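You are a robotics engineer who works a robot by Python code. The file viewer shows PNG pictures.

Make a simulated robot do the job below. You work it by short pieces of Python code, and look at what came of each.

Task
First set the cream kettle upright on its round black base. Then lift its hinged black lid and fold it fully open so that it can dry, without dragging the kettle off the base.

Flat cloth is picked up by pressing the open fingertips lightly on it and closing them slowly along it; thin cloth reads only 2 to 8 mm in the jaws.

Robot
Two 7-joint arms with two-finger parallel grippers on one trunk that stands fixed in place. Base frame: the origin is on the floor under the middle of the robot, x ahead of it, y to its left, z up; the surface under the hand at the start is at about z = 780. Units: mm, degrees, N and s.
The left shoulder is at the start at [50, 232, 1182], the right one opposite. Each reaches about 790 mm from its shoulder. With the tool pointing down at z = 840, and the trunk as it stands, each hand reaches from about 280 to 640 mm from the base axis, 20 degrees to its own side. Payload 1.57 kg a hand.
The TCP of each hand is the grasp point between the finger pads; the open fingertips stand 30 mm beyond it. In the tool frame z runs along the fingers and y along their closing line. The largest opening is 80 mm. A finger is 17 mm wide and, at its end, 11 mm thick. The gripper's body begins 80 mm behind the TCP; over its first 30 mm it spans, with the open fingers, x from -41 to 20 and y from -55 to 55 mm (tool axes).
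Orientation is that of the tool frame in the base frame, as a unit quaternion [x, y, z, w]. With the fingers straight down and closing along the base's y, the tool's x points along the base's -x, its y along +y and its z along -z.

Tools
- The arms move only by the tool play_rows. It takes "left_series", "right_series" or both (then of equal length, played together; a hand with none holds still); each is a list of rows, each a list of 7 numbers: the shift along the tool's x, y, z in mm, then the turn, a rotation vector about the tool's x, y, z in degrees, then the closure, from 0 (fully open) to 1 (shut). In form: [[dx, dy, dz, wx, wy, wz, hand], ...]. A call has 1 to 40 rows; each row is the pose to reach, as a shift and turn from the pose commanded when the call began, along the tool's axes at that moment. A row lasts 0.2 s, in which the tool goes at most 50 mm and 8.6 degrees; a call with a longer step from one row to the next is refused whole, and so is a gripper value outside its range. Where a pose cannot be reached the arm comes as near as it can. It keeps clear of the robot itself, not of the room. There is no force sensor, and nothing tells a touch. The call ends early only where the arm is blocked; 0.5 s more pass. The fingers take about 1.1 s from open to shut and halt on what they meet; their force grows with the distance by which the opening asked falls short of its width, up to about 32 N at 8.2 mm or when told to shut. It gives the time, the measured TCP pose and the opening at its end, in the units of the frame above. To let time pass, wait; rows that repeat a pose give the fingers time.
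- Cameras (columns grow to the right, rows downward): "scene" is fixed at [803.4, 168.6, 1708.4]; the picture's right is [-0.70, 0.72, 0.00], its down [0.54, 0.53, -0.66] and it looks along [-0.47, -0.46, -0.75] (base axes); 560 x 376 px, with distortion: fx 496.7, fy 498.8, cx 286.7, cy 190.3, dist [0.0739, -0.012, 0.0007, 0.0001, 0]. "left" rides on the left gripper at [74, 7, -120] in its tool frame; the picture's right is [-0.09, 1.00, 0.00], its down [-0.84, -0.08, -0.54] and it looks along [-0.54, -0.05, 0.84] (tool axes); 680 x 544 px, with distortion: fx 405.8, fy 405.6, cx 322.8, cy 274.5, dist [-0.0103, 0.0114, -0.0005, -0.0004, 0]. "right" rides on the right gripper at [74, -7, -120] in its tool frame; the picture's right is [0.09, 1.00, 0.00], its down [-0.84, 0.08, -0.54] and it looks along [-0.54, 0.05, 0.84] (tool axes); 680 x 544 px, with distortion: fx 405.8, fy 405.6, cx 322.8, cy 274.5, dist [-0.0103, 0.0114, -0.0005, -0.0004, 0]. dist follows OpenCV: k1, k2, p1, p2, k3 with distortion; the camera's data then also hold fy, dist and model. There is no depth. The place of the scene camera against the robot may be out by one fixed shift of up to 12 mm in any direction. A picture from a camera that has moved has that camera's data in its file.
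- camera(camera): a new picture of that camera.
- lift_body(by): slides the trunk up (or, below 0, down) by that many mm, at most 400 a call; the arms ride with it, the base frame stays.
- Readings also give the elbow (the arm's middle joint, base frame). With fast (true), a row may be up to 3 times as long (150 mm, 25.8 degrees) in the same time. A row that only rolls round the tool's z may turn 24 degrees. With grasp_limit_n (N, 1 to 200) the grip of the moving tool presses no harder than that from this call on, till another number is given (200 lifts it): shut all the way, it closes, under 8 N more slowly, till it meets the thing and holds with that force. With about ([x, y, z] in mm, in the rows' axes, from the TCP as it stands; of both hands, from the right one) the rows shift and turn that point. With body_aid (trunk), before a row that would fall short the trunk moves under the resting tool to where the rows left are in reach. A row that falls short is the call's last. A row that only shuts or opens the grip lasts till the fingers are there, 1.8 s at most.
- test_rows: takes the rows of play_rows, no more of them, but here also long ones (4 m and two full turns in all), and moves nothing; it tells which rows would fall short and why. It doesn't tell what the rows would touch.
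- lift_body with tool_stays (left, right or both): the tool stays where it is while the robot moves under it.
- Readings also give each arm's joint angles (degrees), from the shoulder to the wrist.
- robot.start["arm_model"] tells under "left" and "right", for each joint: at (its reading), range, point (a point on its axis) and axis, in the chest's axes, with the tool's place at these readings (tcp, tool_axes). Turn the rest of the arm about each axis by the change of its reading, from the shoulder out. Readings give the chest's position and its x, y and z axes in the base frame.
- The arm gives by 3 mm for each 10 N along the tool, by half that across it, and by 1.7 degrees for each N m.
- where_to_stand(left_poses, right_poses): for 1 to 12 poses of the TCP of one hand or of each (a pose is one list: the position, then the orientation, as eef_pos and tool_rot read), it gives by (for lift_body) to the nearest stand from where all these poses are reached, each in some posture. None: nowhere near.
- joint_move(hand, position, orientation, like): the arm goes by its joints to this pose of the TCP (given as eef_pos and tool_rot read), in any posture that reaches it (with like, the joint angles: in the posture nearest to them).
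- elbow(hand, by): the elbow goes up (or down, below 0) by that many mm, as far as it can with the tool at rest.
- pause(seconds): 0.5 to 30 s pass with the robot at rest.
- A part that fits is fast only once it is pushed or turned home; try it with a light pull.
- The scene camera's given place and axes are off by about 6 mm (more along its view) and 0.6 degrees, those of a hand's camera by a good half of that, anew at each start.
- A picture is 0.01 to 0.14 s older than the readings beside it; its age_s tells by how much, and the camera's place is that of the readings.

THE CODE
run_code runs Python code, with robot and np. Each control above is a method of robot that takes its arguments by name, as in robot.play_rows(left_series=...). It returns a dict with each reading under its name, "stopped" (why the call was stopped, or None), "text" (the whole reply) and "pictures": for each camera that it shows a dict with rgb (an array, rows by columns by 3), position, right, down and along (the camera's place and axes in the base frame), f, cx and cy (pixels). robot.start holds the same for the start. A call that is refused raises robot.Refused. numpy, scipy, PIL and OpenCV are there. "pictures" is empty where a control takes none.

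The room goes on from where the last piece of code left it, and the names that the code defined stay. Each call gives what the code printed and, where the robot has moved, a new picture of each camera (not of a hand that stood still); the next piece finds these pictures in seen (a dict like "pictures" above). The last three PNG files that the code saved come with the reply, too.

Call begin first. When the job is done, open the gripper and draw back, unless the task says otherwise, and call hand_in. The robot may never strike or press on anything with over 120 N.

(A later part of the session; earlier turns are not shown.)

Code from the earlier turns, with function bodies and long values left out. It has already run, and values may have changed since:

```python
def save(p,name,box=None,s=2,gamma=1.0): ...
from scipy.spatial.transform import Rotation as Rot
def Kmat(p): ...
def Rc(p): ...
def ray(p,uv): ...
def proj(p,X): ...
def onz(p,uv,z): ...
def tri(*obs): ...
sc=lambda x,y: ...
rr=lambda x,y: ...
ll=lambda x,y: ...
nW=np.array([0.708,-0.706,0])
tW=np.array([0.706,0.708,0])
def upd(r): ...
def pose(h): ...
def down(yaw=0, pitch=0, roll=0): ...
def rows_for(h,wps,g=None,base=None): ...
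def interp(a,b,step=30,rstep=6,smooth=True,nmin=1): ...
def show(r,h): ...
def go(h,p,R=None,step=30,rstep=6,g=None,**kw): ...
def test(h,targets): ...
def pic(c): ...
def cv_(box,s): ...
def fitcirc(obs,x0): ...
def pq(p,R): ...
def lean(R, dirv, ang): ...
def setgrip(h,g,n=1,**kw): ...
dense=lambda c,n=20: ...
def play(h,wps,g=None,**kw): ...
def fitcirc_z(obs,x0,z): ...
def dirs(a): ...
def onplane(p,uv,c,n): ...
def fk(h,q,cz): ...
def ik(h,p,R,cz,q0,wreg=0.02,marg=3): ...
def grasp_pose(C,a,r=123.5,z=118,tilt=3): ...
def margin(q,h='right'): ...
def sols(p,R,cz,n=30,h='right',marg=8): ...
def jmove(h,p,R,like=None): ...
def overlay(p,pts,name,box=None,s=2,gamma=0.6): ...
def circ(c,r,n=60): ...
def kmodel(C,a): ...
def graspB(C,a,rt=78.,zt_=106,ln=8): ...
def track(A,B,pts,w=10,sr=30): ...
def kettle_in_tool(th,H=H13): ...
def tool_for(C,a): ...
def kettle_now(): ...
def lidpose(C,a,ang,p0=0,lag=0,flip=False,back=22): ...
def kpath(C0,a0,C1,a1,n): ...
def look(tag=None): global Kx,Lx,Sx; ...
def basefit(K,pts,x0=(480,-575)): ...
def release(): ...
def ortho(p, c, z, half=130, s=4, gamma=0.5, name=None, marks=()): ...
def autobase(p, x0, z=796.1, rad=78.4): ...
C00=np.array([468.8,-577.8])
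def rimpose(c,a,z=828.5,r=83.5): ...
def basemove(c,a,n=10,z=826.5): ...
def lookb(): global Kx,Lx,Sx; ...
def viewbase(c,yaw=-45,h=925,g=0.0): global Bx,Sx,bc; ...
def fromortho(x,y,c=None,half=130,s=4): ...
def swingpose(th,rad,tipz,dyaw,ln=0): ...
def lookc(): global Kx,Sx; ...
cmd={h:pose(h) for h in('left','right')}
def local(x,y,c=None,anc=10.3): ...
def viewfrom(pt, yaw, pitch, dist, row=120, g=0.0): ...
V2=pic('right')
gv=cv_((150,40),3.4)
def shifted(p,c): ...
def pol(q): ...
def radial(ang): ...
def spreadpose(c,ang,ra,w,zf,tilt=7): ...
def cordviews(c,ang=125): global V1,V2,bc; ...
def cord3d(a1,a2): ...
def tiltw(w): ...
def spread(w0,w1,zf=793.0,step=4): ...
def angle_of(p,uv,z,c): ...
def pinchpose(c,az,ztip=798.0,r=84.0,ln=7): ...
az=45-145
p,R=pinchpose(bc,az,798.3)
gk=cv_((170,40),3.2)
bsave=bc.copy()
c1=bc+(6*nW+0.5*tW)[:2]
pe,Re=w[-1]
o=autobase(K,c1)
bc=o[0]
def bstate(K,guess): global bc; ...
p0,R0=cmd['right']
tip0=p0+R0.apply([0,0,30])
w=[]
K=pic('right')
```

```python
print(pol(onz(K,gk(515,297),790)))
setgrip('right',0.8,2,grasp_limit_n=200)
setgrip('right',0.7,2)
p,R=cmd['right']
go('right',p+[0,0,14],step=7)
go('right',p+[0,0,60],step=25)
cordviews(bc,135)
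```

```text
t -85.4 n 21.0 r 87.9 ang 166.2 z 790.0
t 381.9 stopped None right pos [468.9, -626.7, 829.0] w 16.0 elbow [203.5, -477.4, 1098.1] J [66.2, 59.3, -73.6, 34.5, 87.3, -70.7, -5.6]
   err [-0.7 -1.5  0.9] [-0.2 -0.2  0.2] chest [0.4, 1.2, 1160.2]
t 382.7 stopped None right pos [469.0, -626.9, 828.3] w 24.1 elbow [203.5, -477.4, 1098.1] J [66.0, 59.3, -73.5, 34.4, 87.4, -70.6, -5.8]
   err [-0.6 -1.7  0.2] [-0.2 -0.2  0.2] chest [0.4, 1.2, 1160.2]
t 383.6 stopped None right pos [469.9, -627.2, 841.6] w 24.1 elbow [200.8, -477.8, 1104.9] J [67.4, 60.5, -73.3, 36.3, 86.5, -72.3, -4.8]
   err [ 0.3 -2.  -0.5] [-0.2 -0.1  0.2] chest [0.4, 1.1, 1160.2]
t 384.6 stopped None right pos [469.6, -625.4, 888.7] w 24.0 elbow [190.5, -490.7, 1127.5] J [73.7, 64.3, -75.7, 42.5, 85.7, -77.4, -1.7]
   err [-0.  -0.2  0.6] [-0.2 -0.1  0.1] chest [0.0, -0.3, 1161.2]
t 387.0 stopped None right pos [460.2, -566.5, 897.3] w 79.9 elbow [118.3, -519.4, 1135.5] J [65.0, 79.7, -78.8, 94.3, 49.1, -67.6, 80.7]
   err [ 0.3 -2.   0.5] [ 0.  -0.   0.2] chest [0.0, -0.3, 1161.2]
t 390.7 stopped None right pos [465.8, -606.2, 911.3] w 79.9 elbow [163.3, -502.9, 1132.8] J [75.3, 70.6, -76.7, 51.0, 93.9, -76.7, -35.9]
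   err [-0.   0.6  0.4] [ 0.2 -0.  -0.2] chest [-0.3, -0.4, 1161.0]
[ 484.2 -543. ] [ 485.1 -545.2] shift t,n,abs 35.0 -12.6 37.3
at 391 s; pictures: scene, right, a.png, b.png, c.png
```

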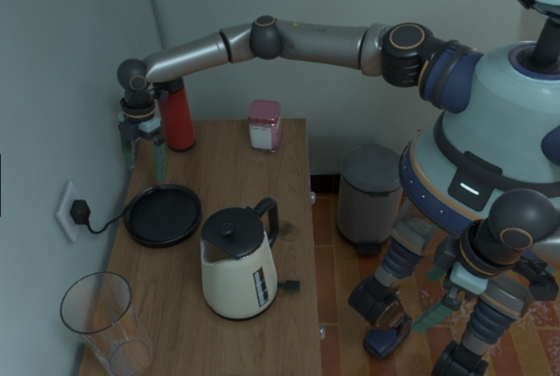

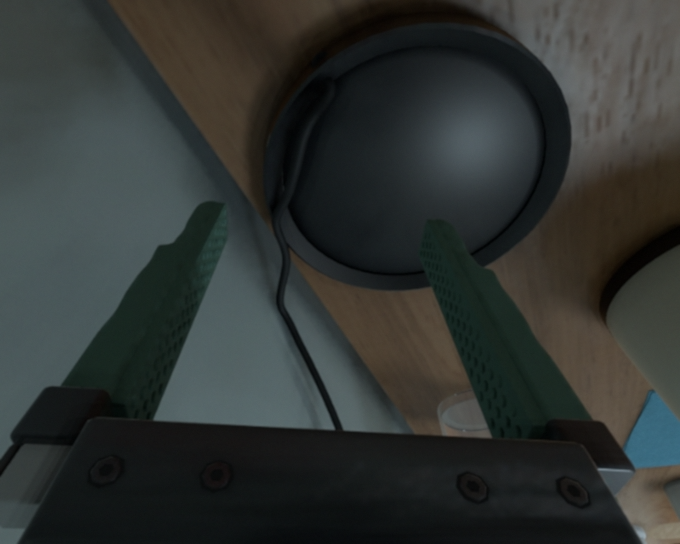

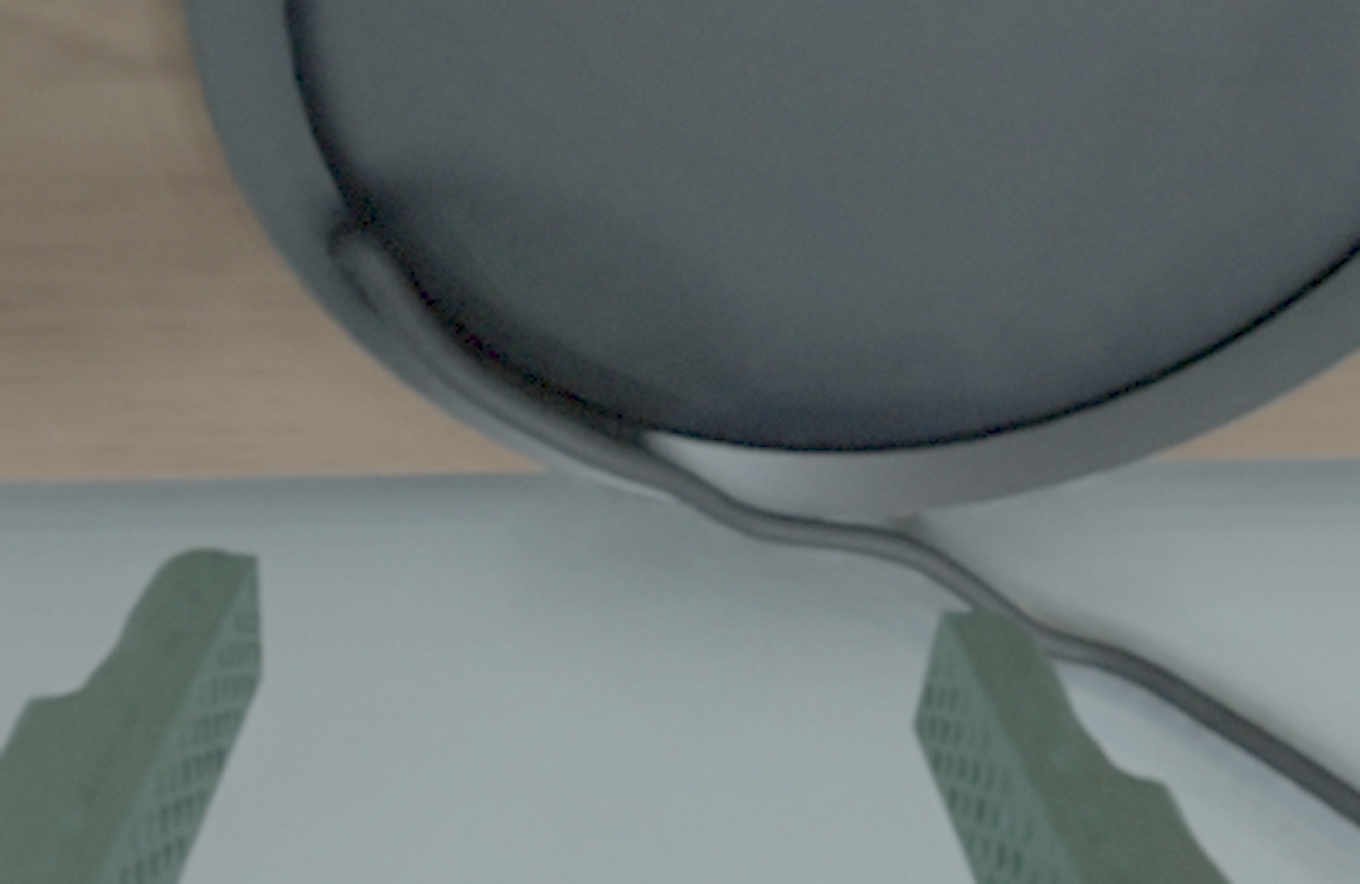

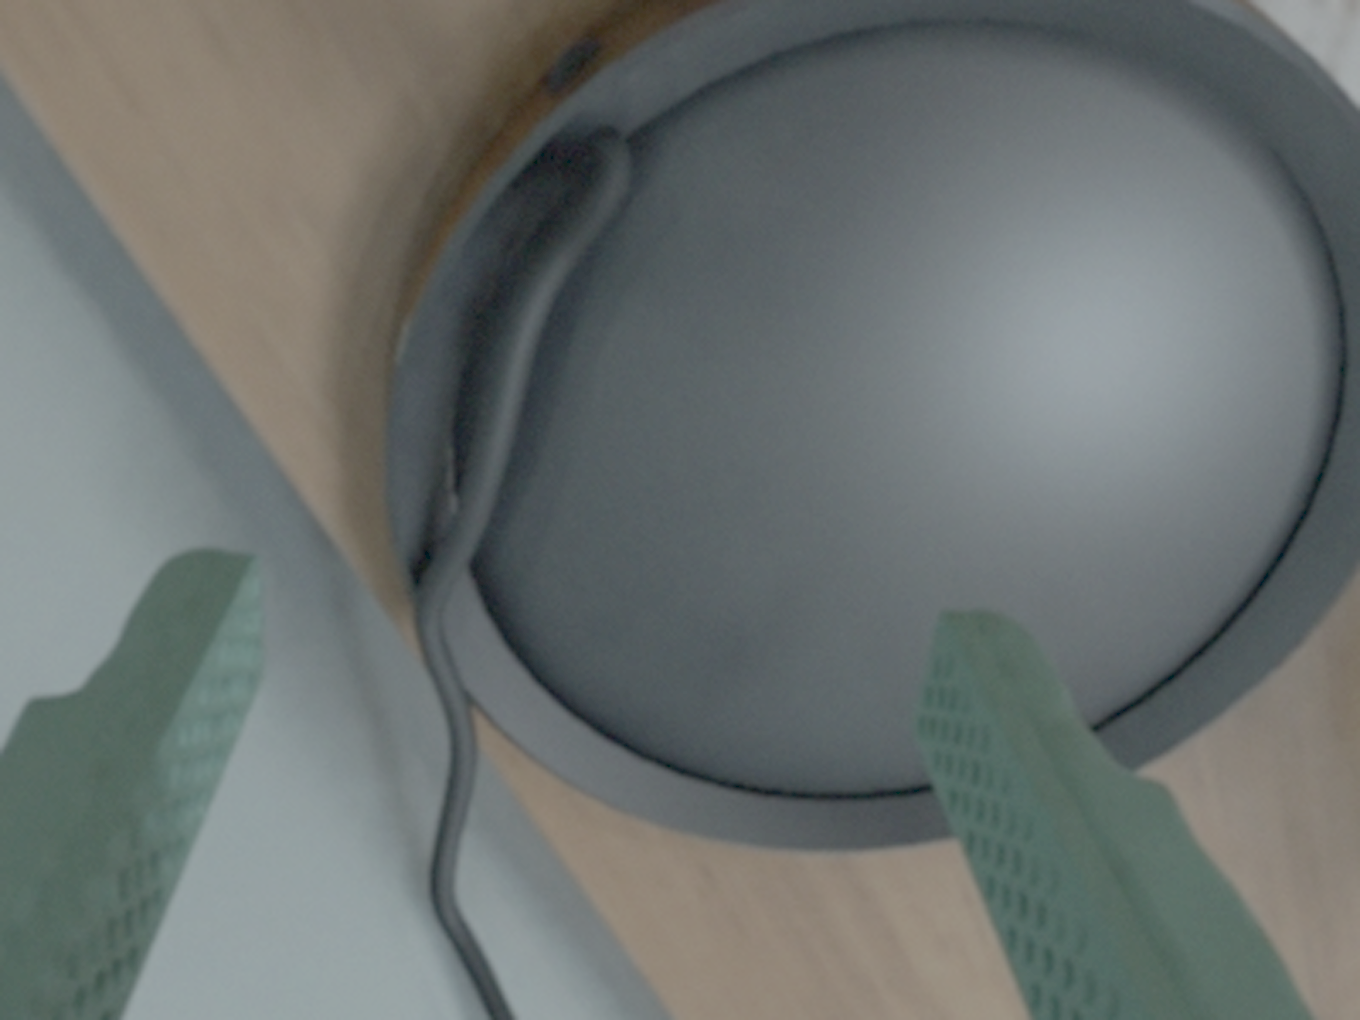

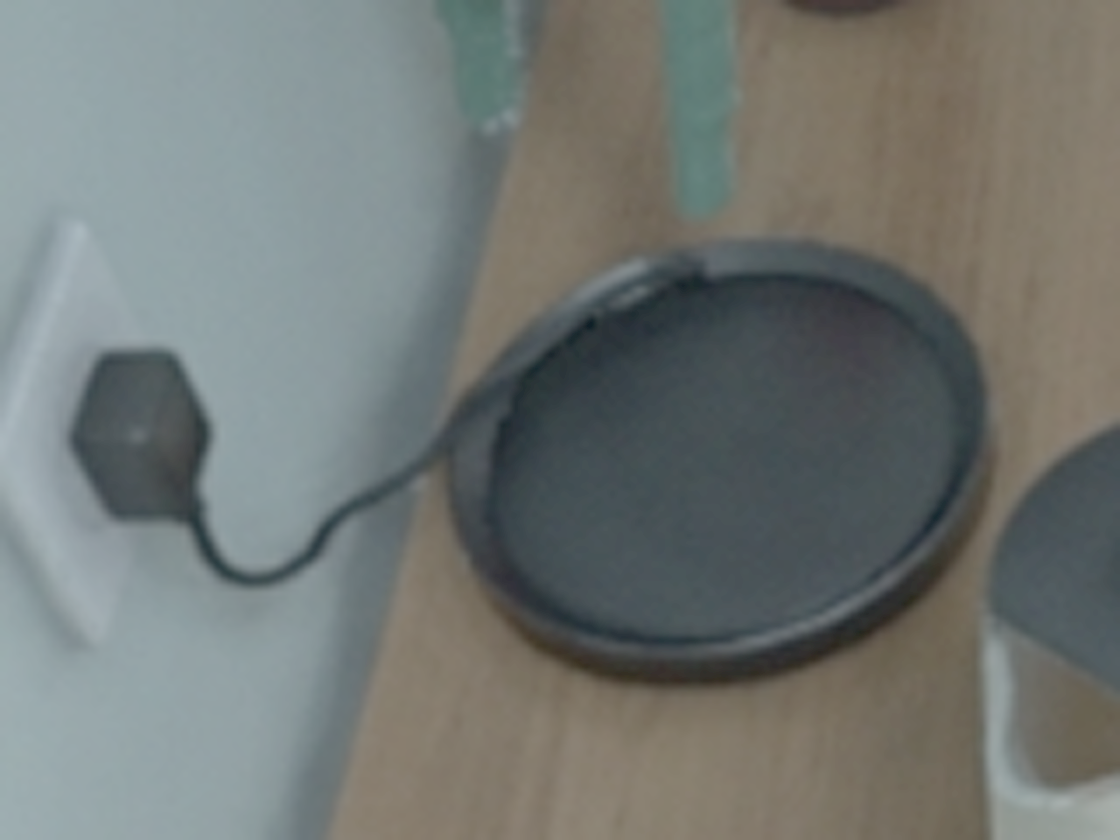

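```python
print(pol(onz(V2,gv(573,68),790)))
c3=cord3d([(345,238),(365,245),(405,305),(450,365),(520,412),(600,450),(680,485),(760,525),(890,545),(1050,645)],[(605,138),(618,160),(600,205),(550,275),(520,335),(497,440),(470,530),(430,610),(440,660),(462,740),(440,890),(490,1000)])
```

```text
t -85.1 n 20.6 r 87.6 ang 166.4 z 790.0
t -75.2 n 18.1 r 77.3 ang 166.4 z 802.6 [0.0, 0.0]
t -72.6 n 19.8 r 75.3 ang 164.8 z 802.4 [0.0, 0.0]
t -68.0 n 27.5 r 73.4 ang 158.0 z 806.7 [0.1, 0.1]
t -62.6 n 37.1 r 72.8 ang 149.3 z 810.1 [0.0, 0.0]
t -52.9 n 46.6 r 70.5 ang 138.6 z 811.8 [0.0, 0.0]
t -41.0 n 56.6 r 69.9 ang 125.9 z 811.9 [0.1, 0.1]
t -28.2 n 68.8 r 74.4 ang 112.3 z 810.4 [0.1, 0.1]
t -14.2 n 82.5 r 83.8 ang 99.8 z 809.6 [0.1, 0.1]
t 9.8 n 90.6 r 91.1 ang 83.8 z 808.9 [0.0, 0.0]
t 42.4 n 112.1 r 119.8 ang 69.3 z 818.2 [0.1, 0.1]
at 391 s; pictures: none, as the robot has not moved
```

```python
cb=bc.copy()
R=down(-20,0); p=np.array([cb[0],cb[1],860.])
print(test('right',[(p,R),(p-[0,0,37],R),(p-[0,0,37],down(-38,0))]))
go('right',p,R,g=0.0)
go('right',[cb[0],cb[1],831],step=12)
for z in (828,826,824.5,823.5):
    go('right',[cb[0],cb[1],z]); 
K=pic('right'); bstate(K,cb); save(K,'a.png',None,2,0.45)
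```

```text
7 every row is in reach
{'stopped': None, 'text': 'every row is in reach', 'every row is in reach': '', 'pictures': {}}
t 392.8 stopped None right pos [483.7, -545.7, 859.2] w 79.9 elbow [214.0, -475.0, 1114.6] J [73.1, 59.0, -79.9, 48.8, 86.3, -81.3, 9.5]
   err [-0.9 -1.6 -0.8] [-0.1  0.2 -0. ] chest [-0.2, -0.4, 1161.0]
t 394.0 stopped None right pos [484.6, -544.7, 830.1] w 79.9 elbow [218.8, -467.0, 1101.0] J [69.7, 57.0, -79.5, 45.9, 86.8, -77.9, 8.2]
   err [-0.  -0.6 -0.9] [0.  0.1 0.1] chest [-0.2, -0.4, 1161.0]
t 394.5 stopped None right pos [484.7, -545.5, 825.9] w 79.9 elbow [218.3, -469.3, 1100.7] J [69.4, 56.9, -79.4, 45.6, 86.8, -77.5, 8.0]
   err [ 0.1 -1.4 -2.1] [0.  0.1 0.1] chest [-0.2, -0.5, 1161.0]
t 395.1 stopped None right pos [484.3, -544.3, 826.6] w 79.8 elbow [218.6, -467.5, 1099.9] J [69.2, 56.8, -79.4, 45.4, 86.8, -77.3, 7.9]
   err [-0.3 -0.2  0.6] [0.  0.1 0.1] chest [-0.3, -0.3, 1161.0]
t 395.5 stopped None right pos [484.0, -544.6, 826.6] w 79.9 elbow [218.6, -467.5, 1099.9] J [69.1, 56.8, -79.3, 45.3, 86.8, -77.2, 7.9]
   err [-0.6 -0.5  2.1] [0.  0.1 0.1] chest [-0.5, -0.1, 1161.0]
t 395.8 stopped None right pos [484.0, -544.6, 826.6] w 79.9 elbow [218.6, -467.5, 1099.9] J [69.1, 56.7, -79.3, 45.3, 86.8, -77.2, 7.9]
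   err [-0.6 -0.5  3.1] [-0.1  0.  -0. ] chest [-0.6, -0.0, 1161.0]
base [ 485.5 -545.4] 65 t 34.7 n -11.1 abs 36.5
at 396 s; pictures: scene, right, a.png
```

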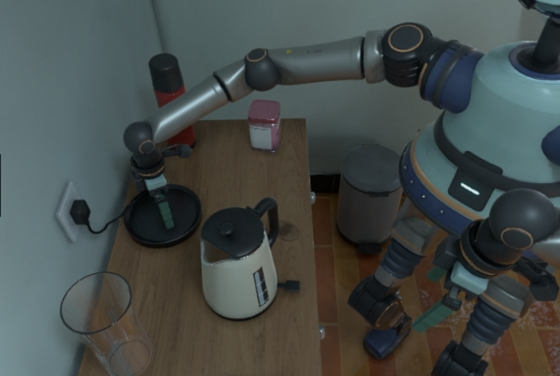

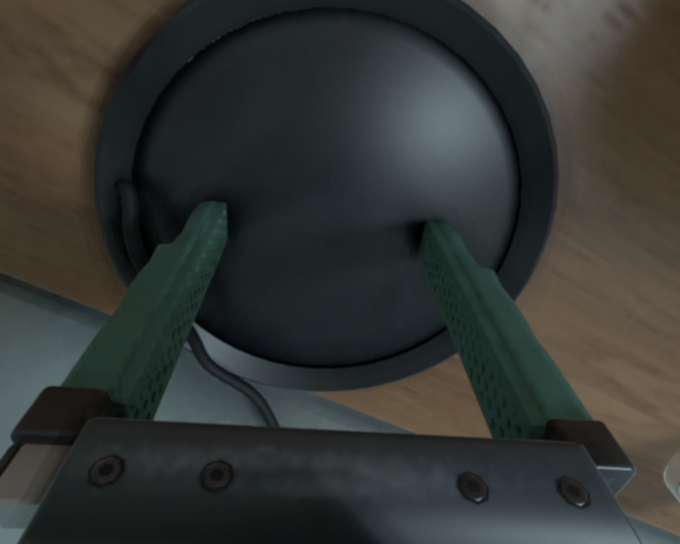

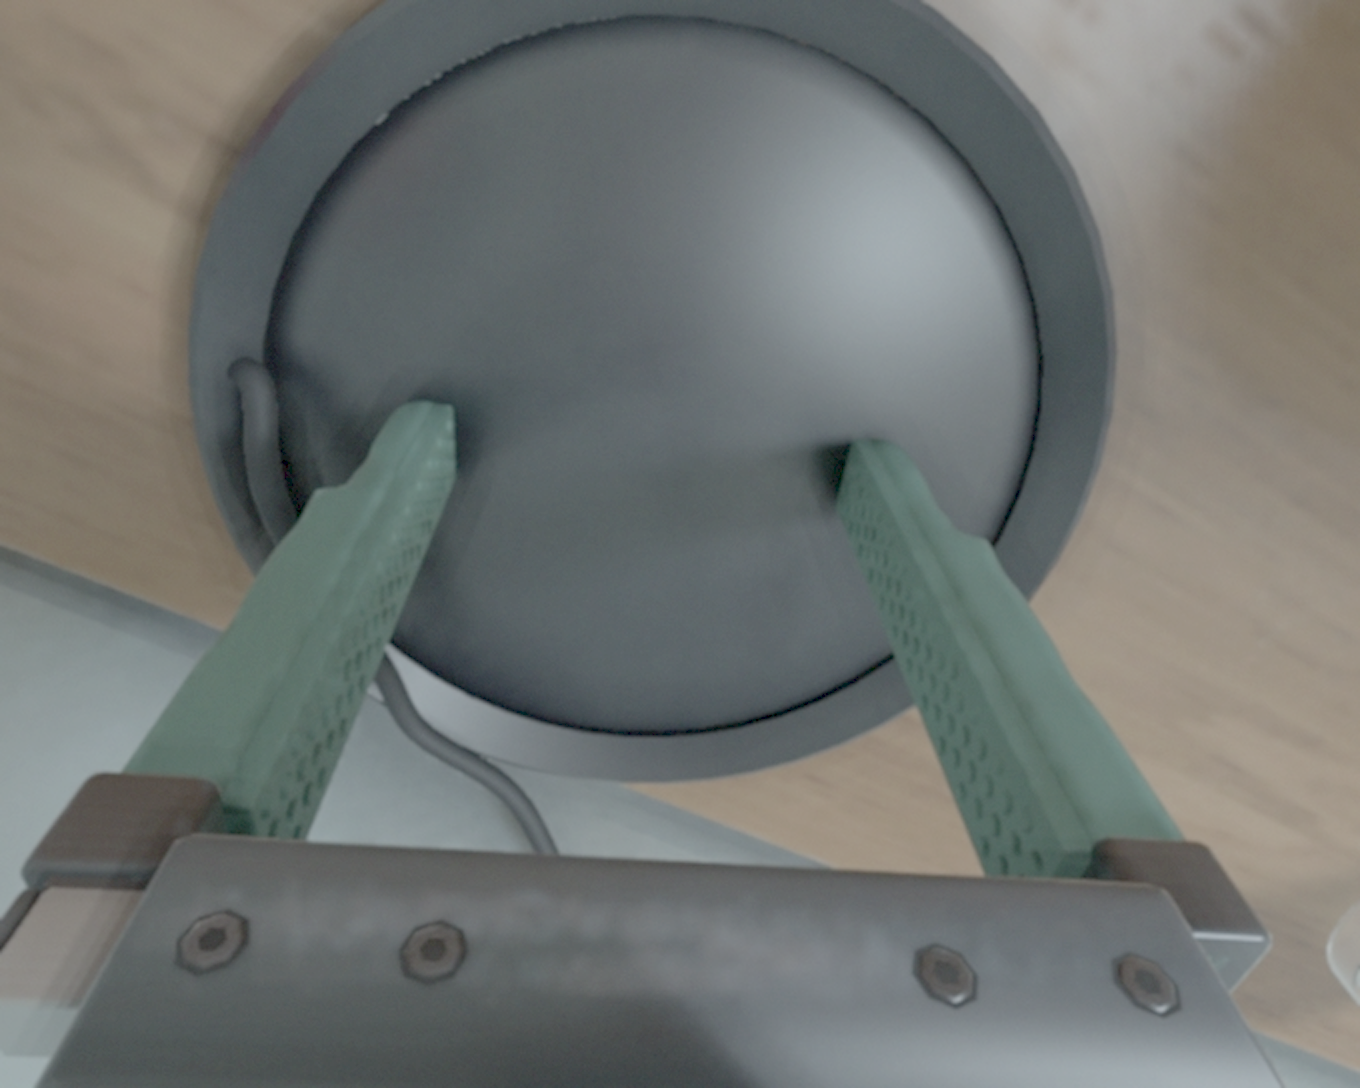

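```python
print(pol(onz(K,(243/2,368/2),802.6)))
w=[(np.array([cb[0],cb[1],824.0]),down(-20-12*s,0)) for s in np.linspace(0,1,9)[1:]]
play('right',w,0.0)
K=pic('right'); bstate(K,cb); save(K,'a.png',None,2,0.45); save(pic('scene'),'c.png',(60,150,220,270),7,0.5)
```

```text
t -74.9 n 18.2 r 77.0 ang 166.3 z 802.6
t 397.7 stopped None right pos [483.9, -543.9, 826.7] w 79.8 elbow [218.3, -465.2, 1103.1] J [70.3, 57.1, -82.2, 45.9, 88.5, -76.1, 20.2]
   err [-0.7  0.2  2.7] [-0.2 -0.2  0.1] chest [-0.7, 0.1, 1161.5]
base [ 485.5 -544.1] 59 t 35.6 n -12.0 abs 37.6
at 398 s; pictures: scene, right, a.png, c.png
```

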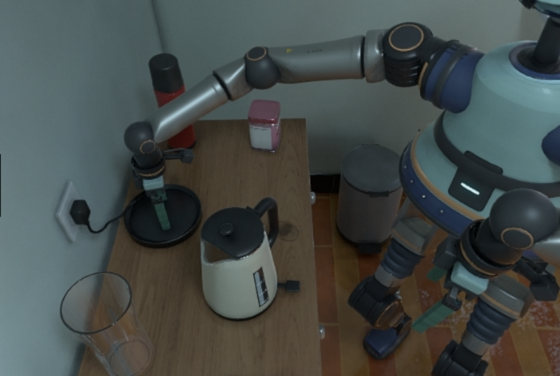

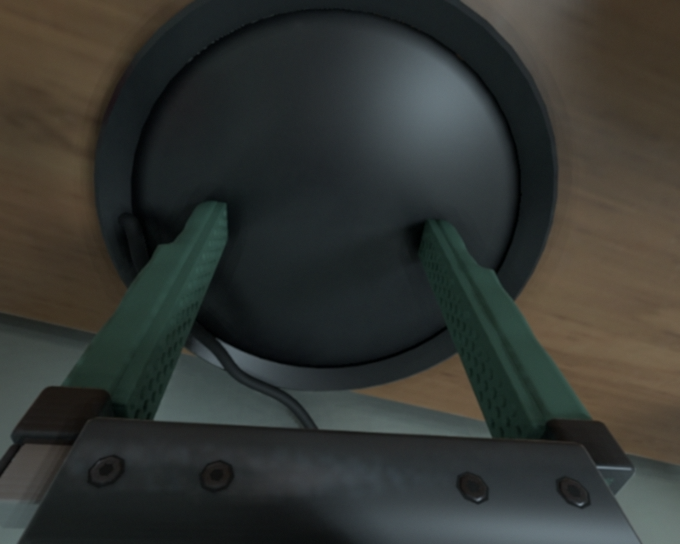

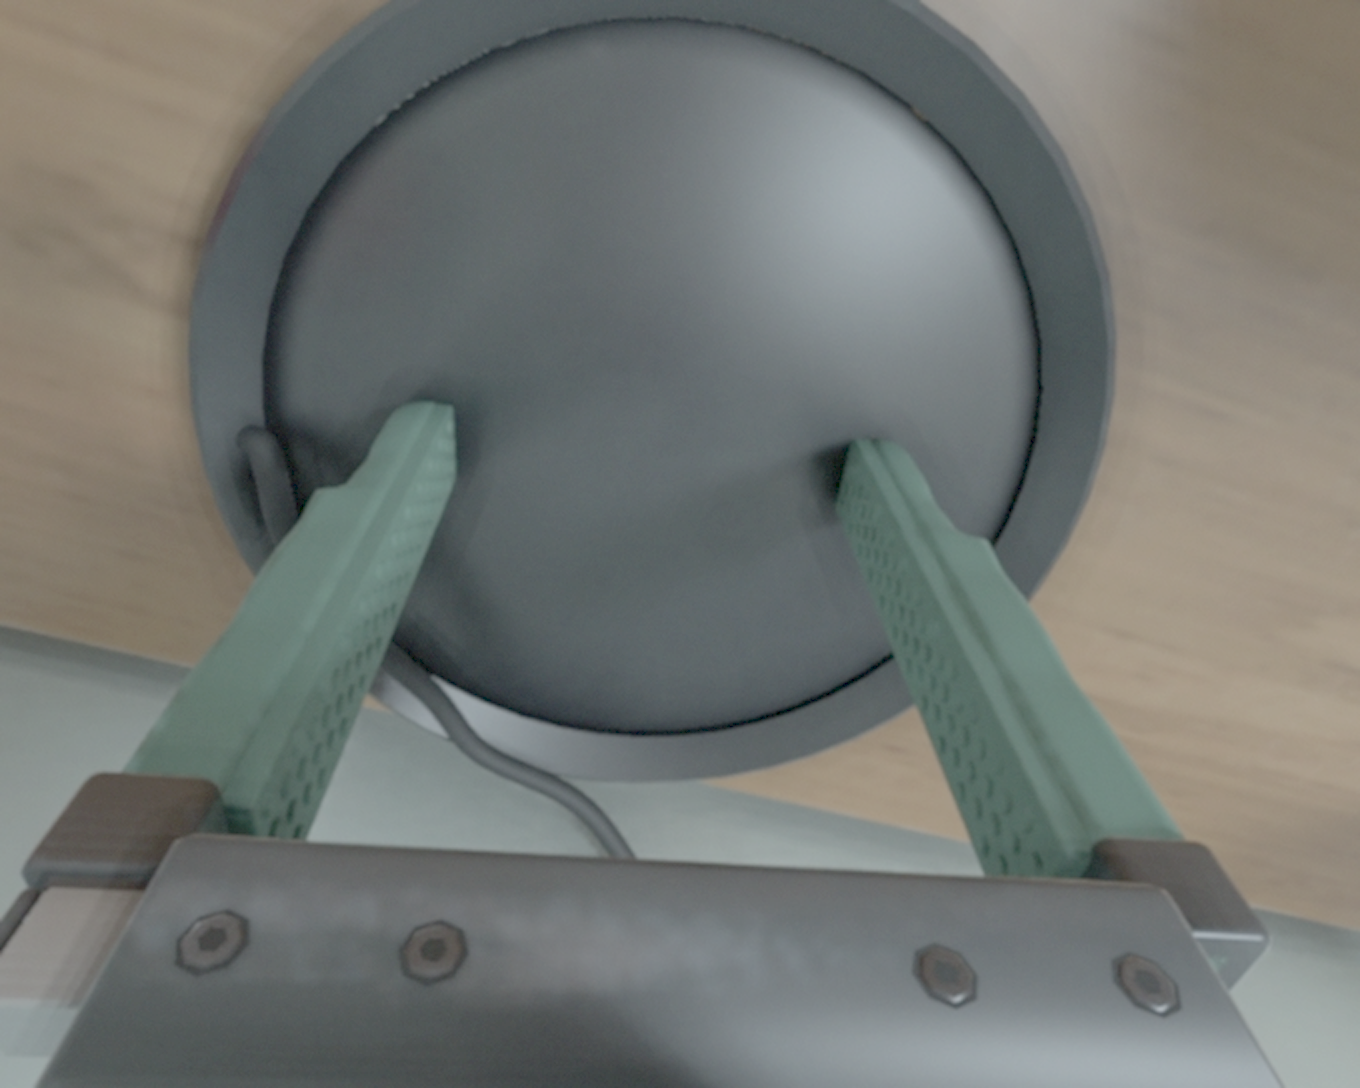

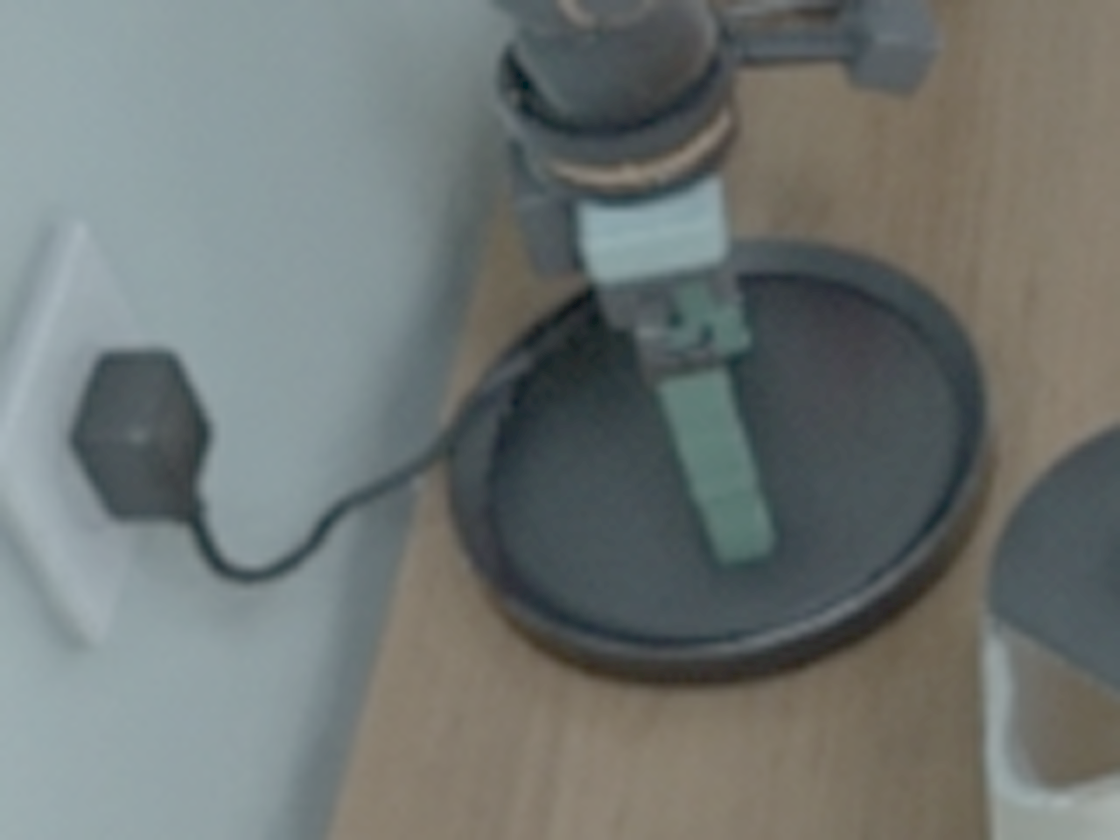

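```python
print(pol(onz(K,(252/2,436/2),802.6))); ang_root=float(pol(onz(K,(252/2,436/2),802.6)).split()[7])
p,R=cmd['right']
go('right',p+[0,0,8],step=5); go('right',p+[0,0,45],step=20)
K=pic('right'); bstate(K,cb)
def pinchpose2(c,az,ztip=797.8,r=84.0,ln=7):
    u,v=dirs(az); R=down(az-90,ln); tip=np.array([c[0],c[1],0])+r*u+[0,0,ztip]
    return tip-30*R.apply([0,0,1]),R
az=45+8; c0=bc.copy()
p,R=pinchpose2(c0,az)
print(p,[ (round((p+R.apply([x,y,-80]))@tW),round((p+R.apply([x,y,-80]))@nW)) for x in(-41,20) for y in(-55,55)])
print(test('right',[(p+[0,0,40],R),(p,R),(p+28*nW,R)])['text'])
go('right',p+[0,0,40],R,g=0.6)
K=pic('right')
tips=[p+R.apply([x,y,30]) for x in np.linspace(-8.5,8.5,5) for y in(-27,-16,16,27)]
overlay(K,[np.array(tips),circ([*bc,796],78.4)],'a.png',None,2,0.5);
```

```text
t -74.1 n 15.6 r 75.7 ang 168.1 z 802.6
t 398.5 stopped None right pos [484.5, -544.4, 831.6] w 79.9 elbow [214.5, -469.0, 1105.9] J [70.9, 57.7, -82.0, 46.8, 88.1, -76.9, 20.7]
   err [-0.1 -0.3 -0.4] [-0.1 -0.1 -0.2] chest [-0.2, -0.5, 1161.4]
t 399.5 stopped None right pos [483.4, -544.4, 868.2] w 79.9 elbow [208.1, -479.2, 1119.1] J [74.5, 60.2, -80.9, 51.2, 86.6, -81.7, 22.6]
   err [-1.2 -0.3 -0.8] [-0.2 -0.2 -0. ] chest [-0.2, -0.4, 1161.5]
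base [ 486.5 -543.4] 72 t 36.9 n -11.8 abs 38.7
[ 534.2 -474.1  827.6] [(-9, 751), (100, 736), (-17, 691), (92, 676)]
4 every row is in reach
every row is in reach
t 400.8 stopped None right pos [533.7, -474.7, 867.3] w 31.7 elbow [228.1, -463.6, 1114.9] J [74.6, 54.9, -80.8, 59.6, 79.5, -77.3, 42.1]
   err [-0.5 -0.6 -0.3] [ 0.2 -0.1  0.1] chest [-0.3, -0.5, 1161.5]
at 401 s; pictures: scene, right, a.png
```

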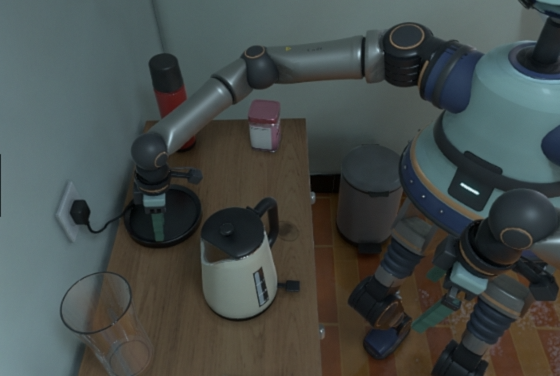

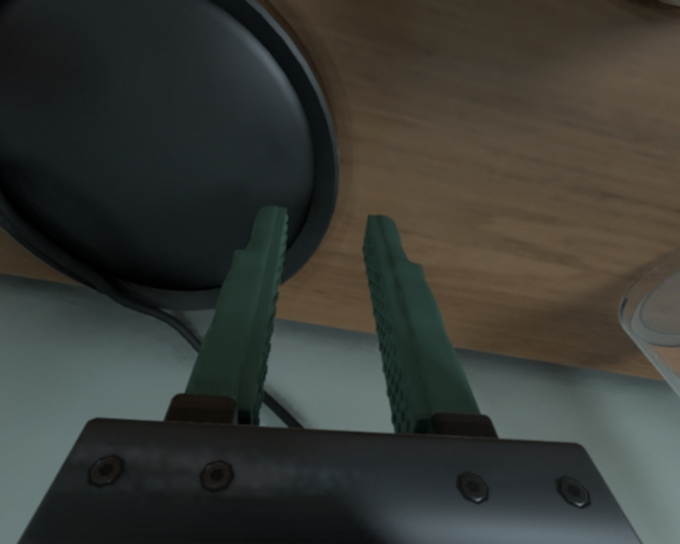

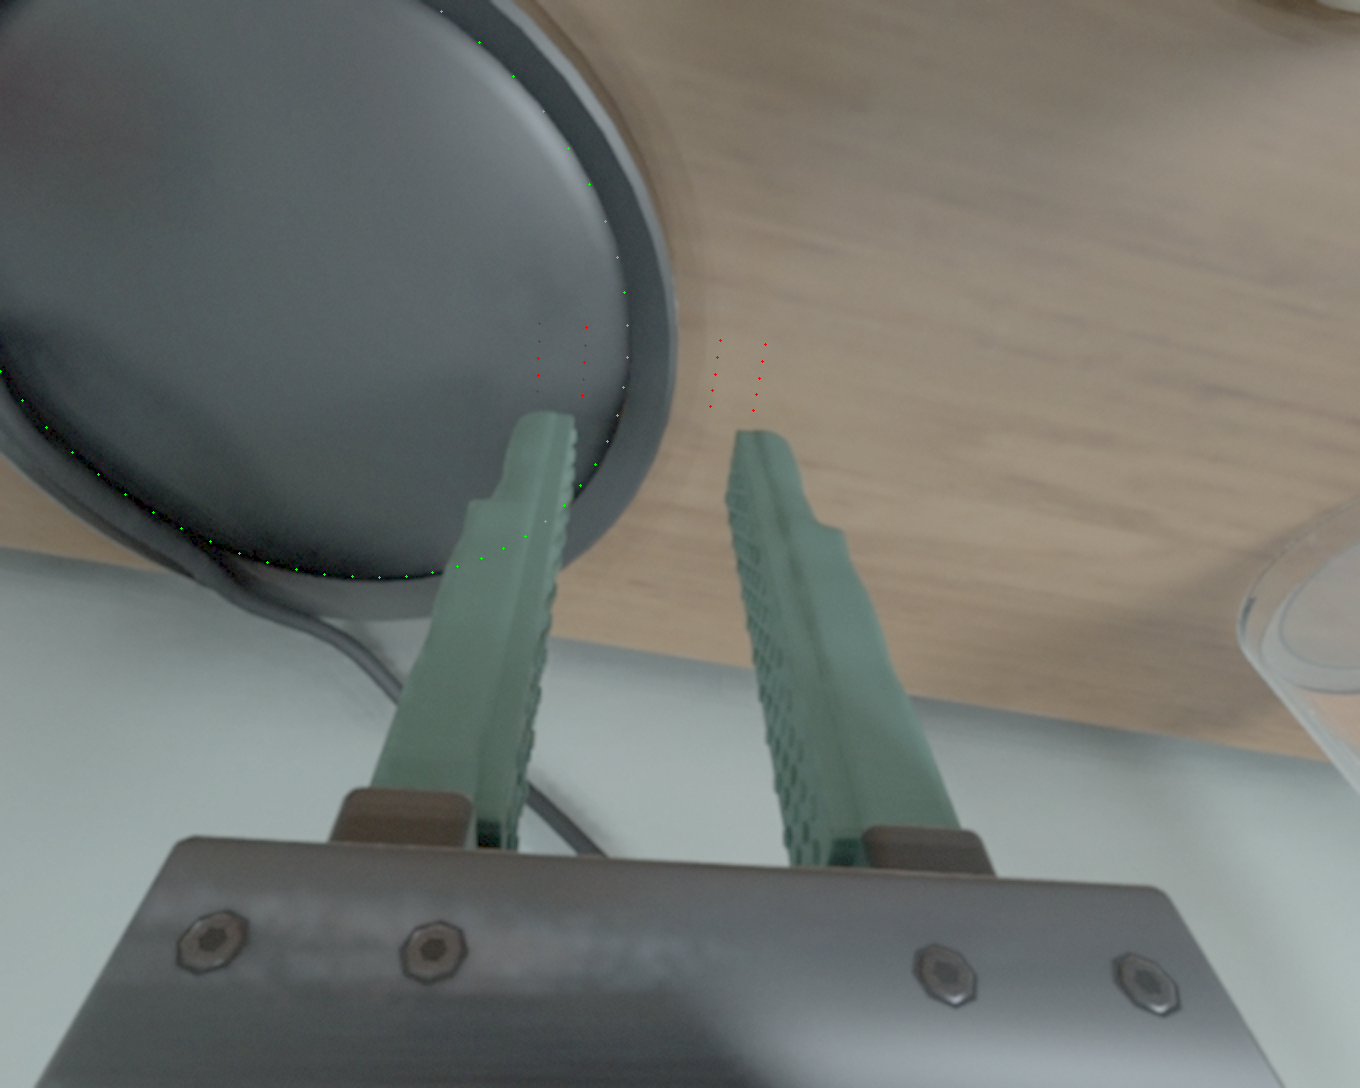

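```python
go('right',p+[0,0,12],step=15); go('right',p,step=6)
play('right',[cmd['right']]*4,[0.68,0.76,0.82,0.86],grasp_limit_n=11)
setgrip('right',1.0,1,grasp_limit_n=11)
def gstate(guess):
    global K
    K=pic('right'); bstate(K,guess); pp,RR=pose('right'); tip=pp+RR.apply([0,0,30]); print('   grip',pol(tip))
gstate(c0)
c1=C00+(37.5*tW-4*nW)[:2]
w=[pinchpose2(c0+(c1-c0)*s,az-13*s) for s in np.linspace(0,1,11)[1:]]
play('right',w[:5],1.0); gstate((c0+c1)/2)
play('right',w[5:],1.0); gstate(c1)
save(K,'a.png',None,2,0.45); save(pic('scene'),'c.png',(60,150,220,270),7,0.5)
```

```text
t 401.8 stopped None right pos [534.4, -475.1, 837.5] w 31.7 elbow [232.0, -457.6, 1105.8] J [71.5, 53.2, -80.7, 56.6, 79.3, -74.0, 41.0]
   err [ 0.2 -1.  -2.1] [-0.  -0.1  0.1] chest [-0.2, -0.4, 1161.5]
t 402.7 stopped None right pos [535.0, -474.8, 827.0] w 31.7 elbow [236.6, -455.9, 1100.5] J [71.2, 52.5, -83.1, 55.3, 80.6, -71.5, 40.9]
   err [ 0.8 -0.7 -0.6] [ 0.1 -0.2  0.1] chest [1.0, 0.1, 1162.7]
t 404.9 stopped None right pos [535.0, -474.6, 827.0] w 13.7 elbow [236.6, -455.9, 1100.5] J [71.2, 52.5, -83.1, 55.3, 80.6, -71.5, 40.9]
   err [ 0.8 -0.5 -0.6] [ 0.1 -0.2  0.1] chest [1.0, 0.1, 1162.7]
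t 405.9 stopped None right pos [535.0, -474.7, 827.0] w 0.1 elbow [236.6, -455.9, 1100.5] J [71.2, 52.5, -83.1, 55.3, 80.6, -71.5, 40.9]
   err [ 0.8 -0.6 -0.6] [ 0.1 -0.2  0.1] chest [1.0, 0.1, 1162.7]
base [ 486.5 -542. ] 43 t 37.9 n -12.8 abs 40.0
   grip t 82.5 n -9.5 r 83.0 ang -6.6 z 797.2
t 407.2 stopped None right pos [545.9, -481.6, 827.4] w 0.1 elbow [248.9, -445.3, 1099.1] J [71.7, 49.1, -82.6, 48.6, 80.3, -72.0, 44.1]
   err [ 1.2  0.8 -0.2] [ 0.  -0.2  0.1] chest [1.0, 0.1, 1162.6]
base [ 489.3 -545.1] 44 t 37.6 n -8.5 abs 38.6
   grip t 85.1 n -1.1 r 85.1 ang -0.7 z 797.6
t 408.5 stopped None right pos [554.8, -492.9, 827.1] w 0.1 elbow [264.6, -425.1, 1100.4] J [72.5, 44.8, -81.8, 39.4, 80.5, -72.8, 45.5]
   err [ 0.4 -1.3 -0.5] [ 0.3 -0.1 -0.1] chest [1.0, 0.1, 1162.7]
base [ 493.2 -551.9] 45 t 35.5 n -1.0 abs 35.6
   grip t 85.1 n 5.6 r 85.3 ang 3.7 z 797.3
at 409 s; pictures: scene, right, a.png, c.png
```

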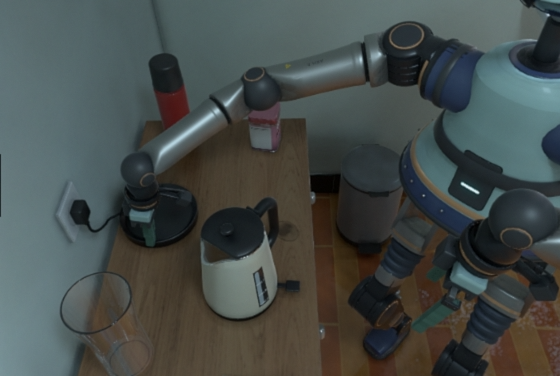

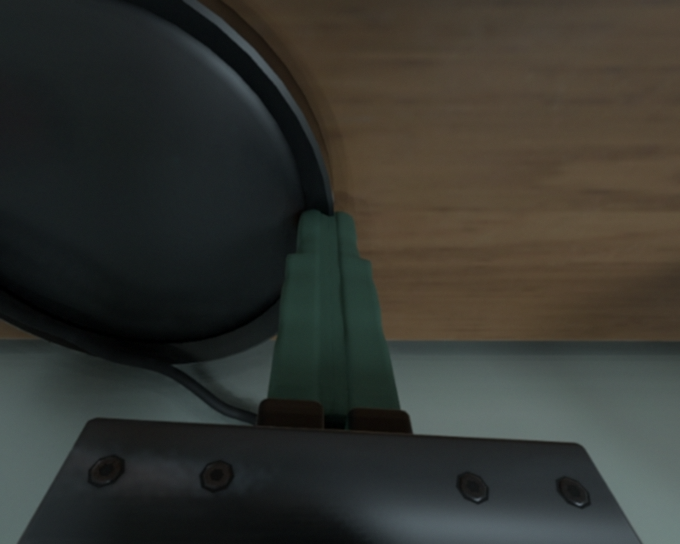

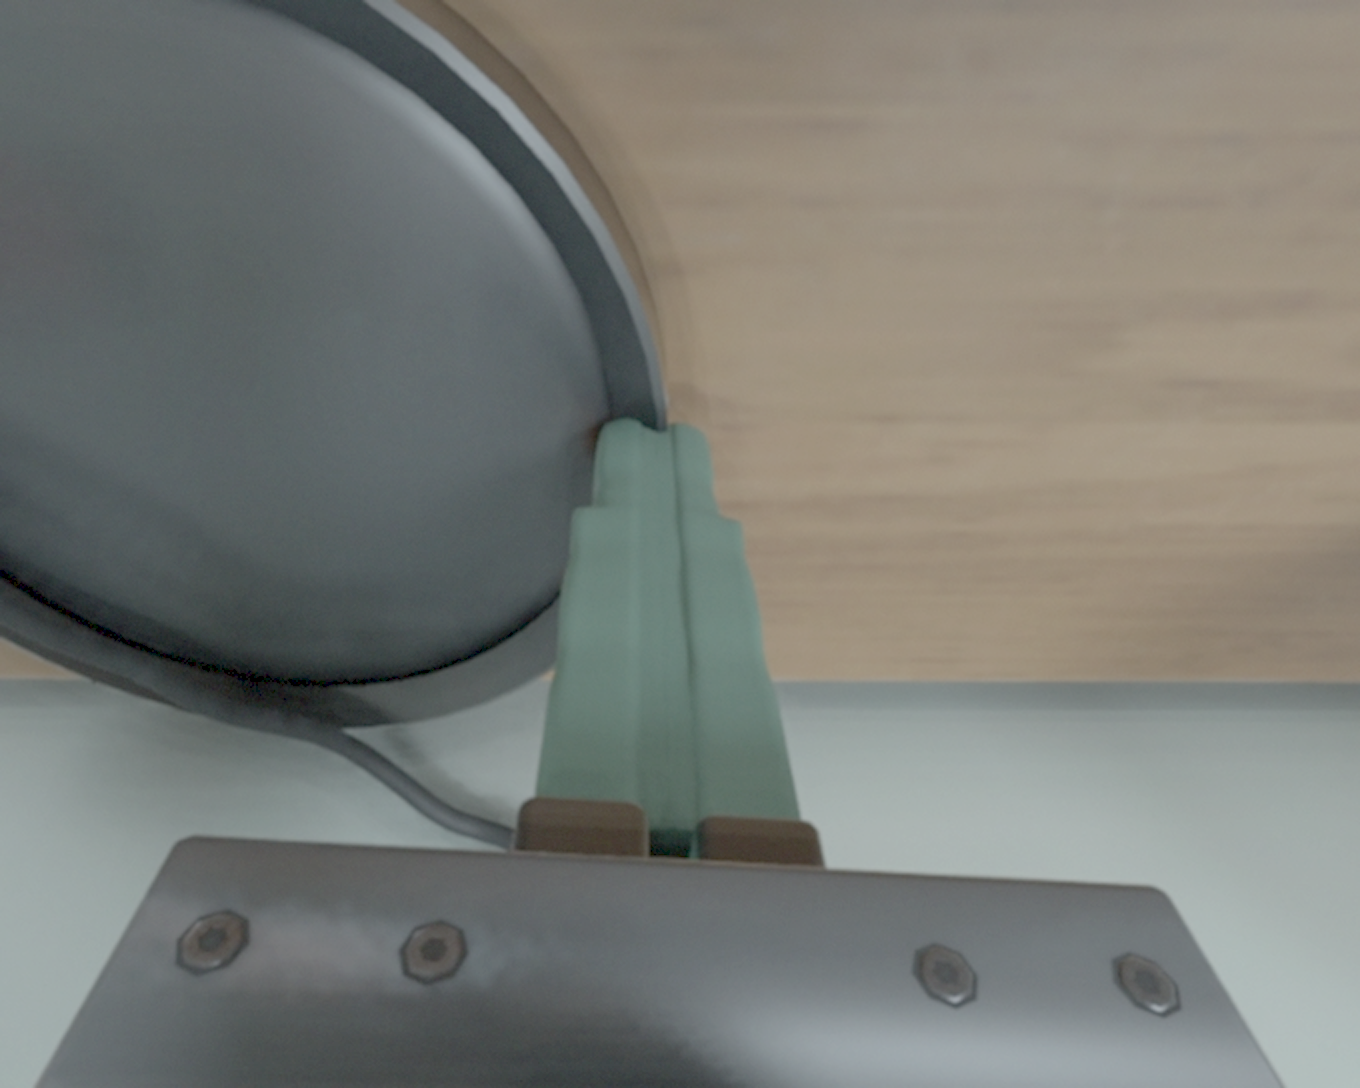

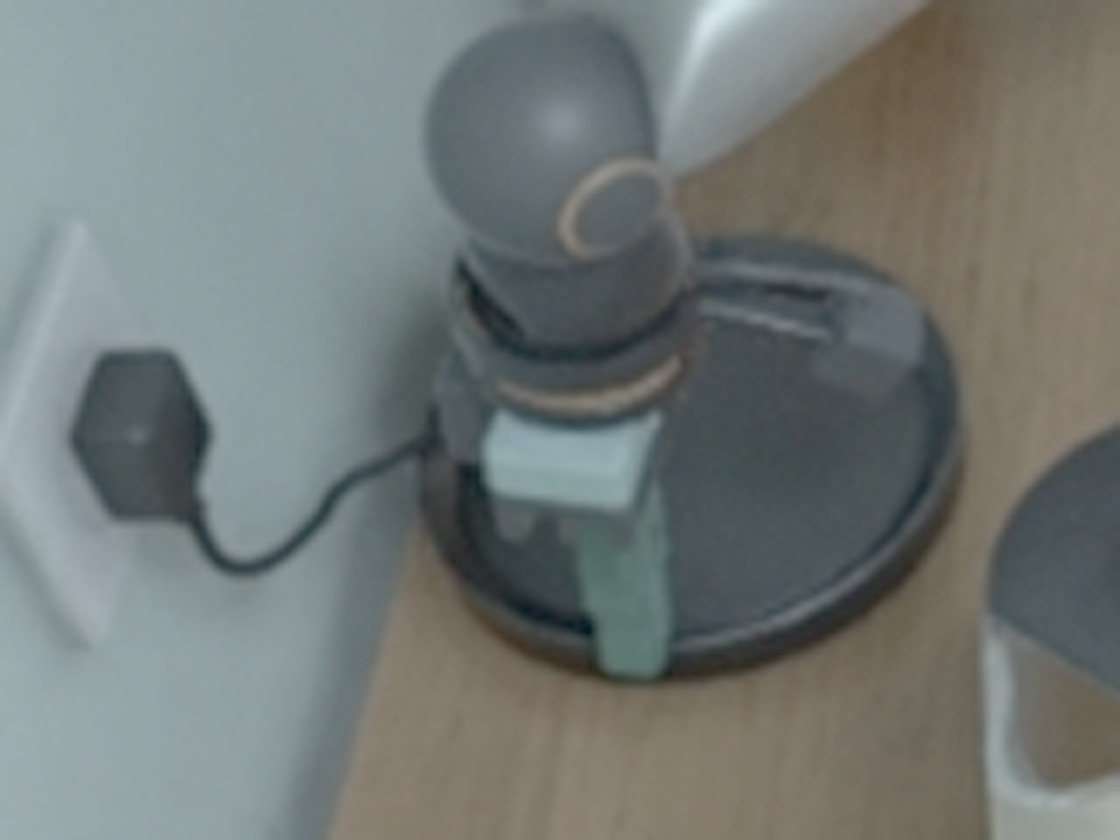

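```python
p,R=cmd['right']
go('right',p+3*tW-1.5*nW,step=2)
gstate(bc)
setgrip('right',0.85,2,grasp_limit_n=200)
setgrip('right',0.7,2)
p,R=cmd['right']
go('right',p+[0,0,14],step=7)
go('right',p+[0,0,60]-25*nW,step=25)
cordviews(bc,135)
```

```text
t 409.6 stopped None right pos [555.9, -490.4, 827.6] w 0.1 elbow [263.6, -425.9, 1100.9] J [72.5, 44.3, -81.8, 39.2, 80.3, -72.8, 45.7]
   err [ 0.4 -2.   0. ] [0.3 0.1 0. ] chest [1.0, 0.1, 1162.6]
base [ 492.1 -550.3] 51 t 35.9 n -3.0 abs 36.1
   grip t 87.2 n 6.5 r 87.5 ang 4.2 z 797.8
t 410.3 stopped None right pos [555.7, -490.5, 827.7] w 11.8 elbow [263.6, -425.9, 1100.9] J [72.5, 44.4, -81.7, 39.3, 80.3, -72.8, 45.8]
   err [ 0.2 -2.1  0.1] [0.3 0.1 0. ] chest [1.0, 0.1, 1162.7]
t 411.1 stopped None right pos [555.8, -490.5, 827.7] w 24.0 elbow [263.6, -425.9, 1100.9] J [72.5, 44.4, -81.7, 39.3, 80.3, -72.8, 45.8]
   err [ 0.3 -2.1  0.1] [0.3 0.1 0. ] chest [1.0, 0.1, 1162.7]
t 412.0 stopped None right pos [554.9, -489.0, 841.9] w 24.0 elbow [261.4, -430.7, 1103.4] J [73.7, 46.1, -81.5, 42.3, 79.8, -74.6, 47.0]
   err [-0.6 -0.6  0.3] [ 0.3 -0.1  0. ] chest [1.0, 0.1, 1162.7]
t 413.1 stopped None right pos [537.4, -472.6, 887.5] w 24.0 elbow [238.4, -453.9, 1122.2] J [76.9, 53.6, -80.5, 58.8, 78.2, -81.1, 55.5]
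   err [-0.4 -1.8 -0.1] [ 0.2 -0.1 -0. ] chest [1.1, 0.0, 1162.6]
t 414.8 stopped None right pos [468.9, -574.8, 895.7] w 80.0 elbow [124.5, -518.4, 1137.3] J [69.4, 78.4, -83.4, 90.2, 50.6, -65.7, 79.0]
   err [ 1.1 -0.6 -1.1] [ 0.2  0.1 -0.2] chest [1.1, 0.1, 1162.7]
t 418.3 stopped None right pos [474.1, -617.7, 910.7] w 80.0 elbow [177.9, -496.7, 1141.3] J [77.5, 67.0, -79.7, 43.3, 95.4, -76.5, -40.4]
   err [ 0.4 -1.2 -0.2] [ 0. -0.  0.] chest [-0.3, 1.1, 1164.7]
[ 491.  -552.3] [ 490.3 -551.3] shift t,n,abs 33.9 -2.9 34.0
at 418 s; pictures: scene, right, a.png, b.png, c.png
```

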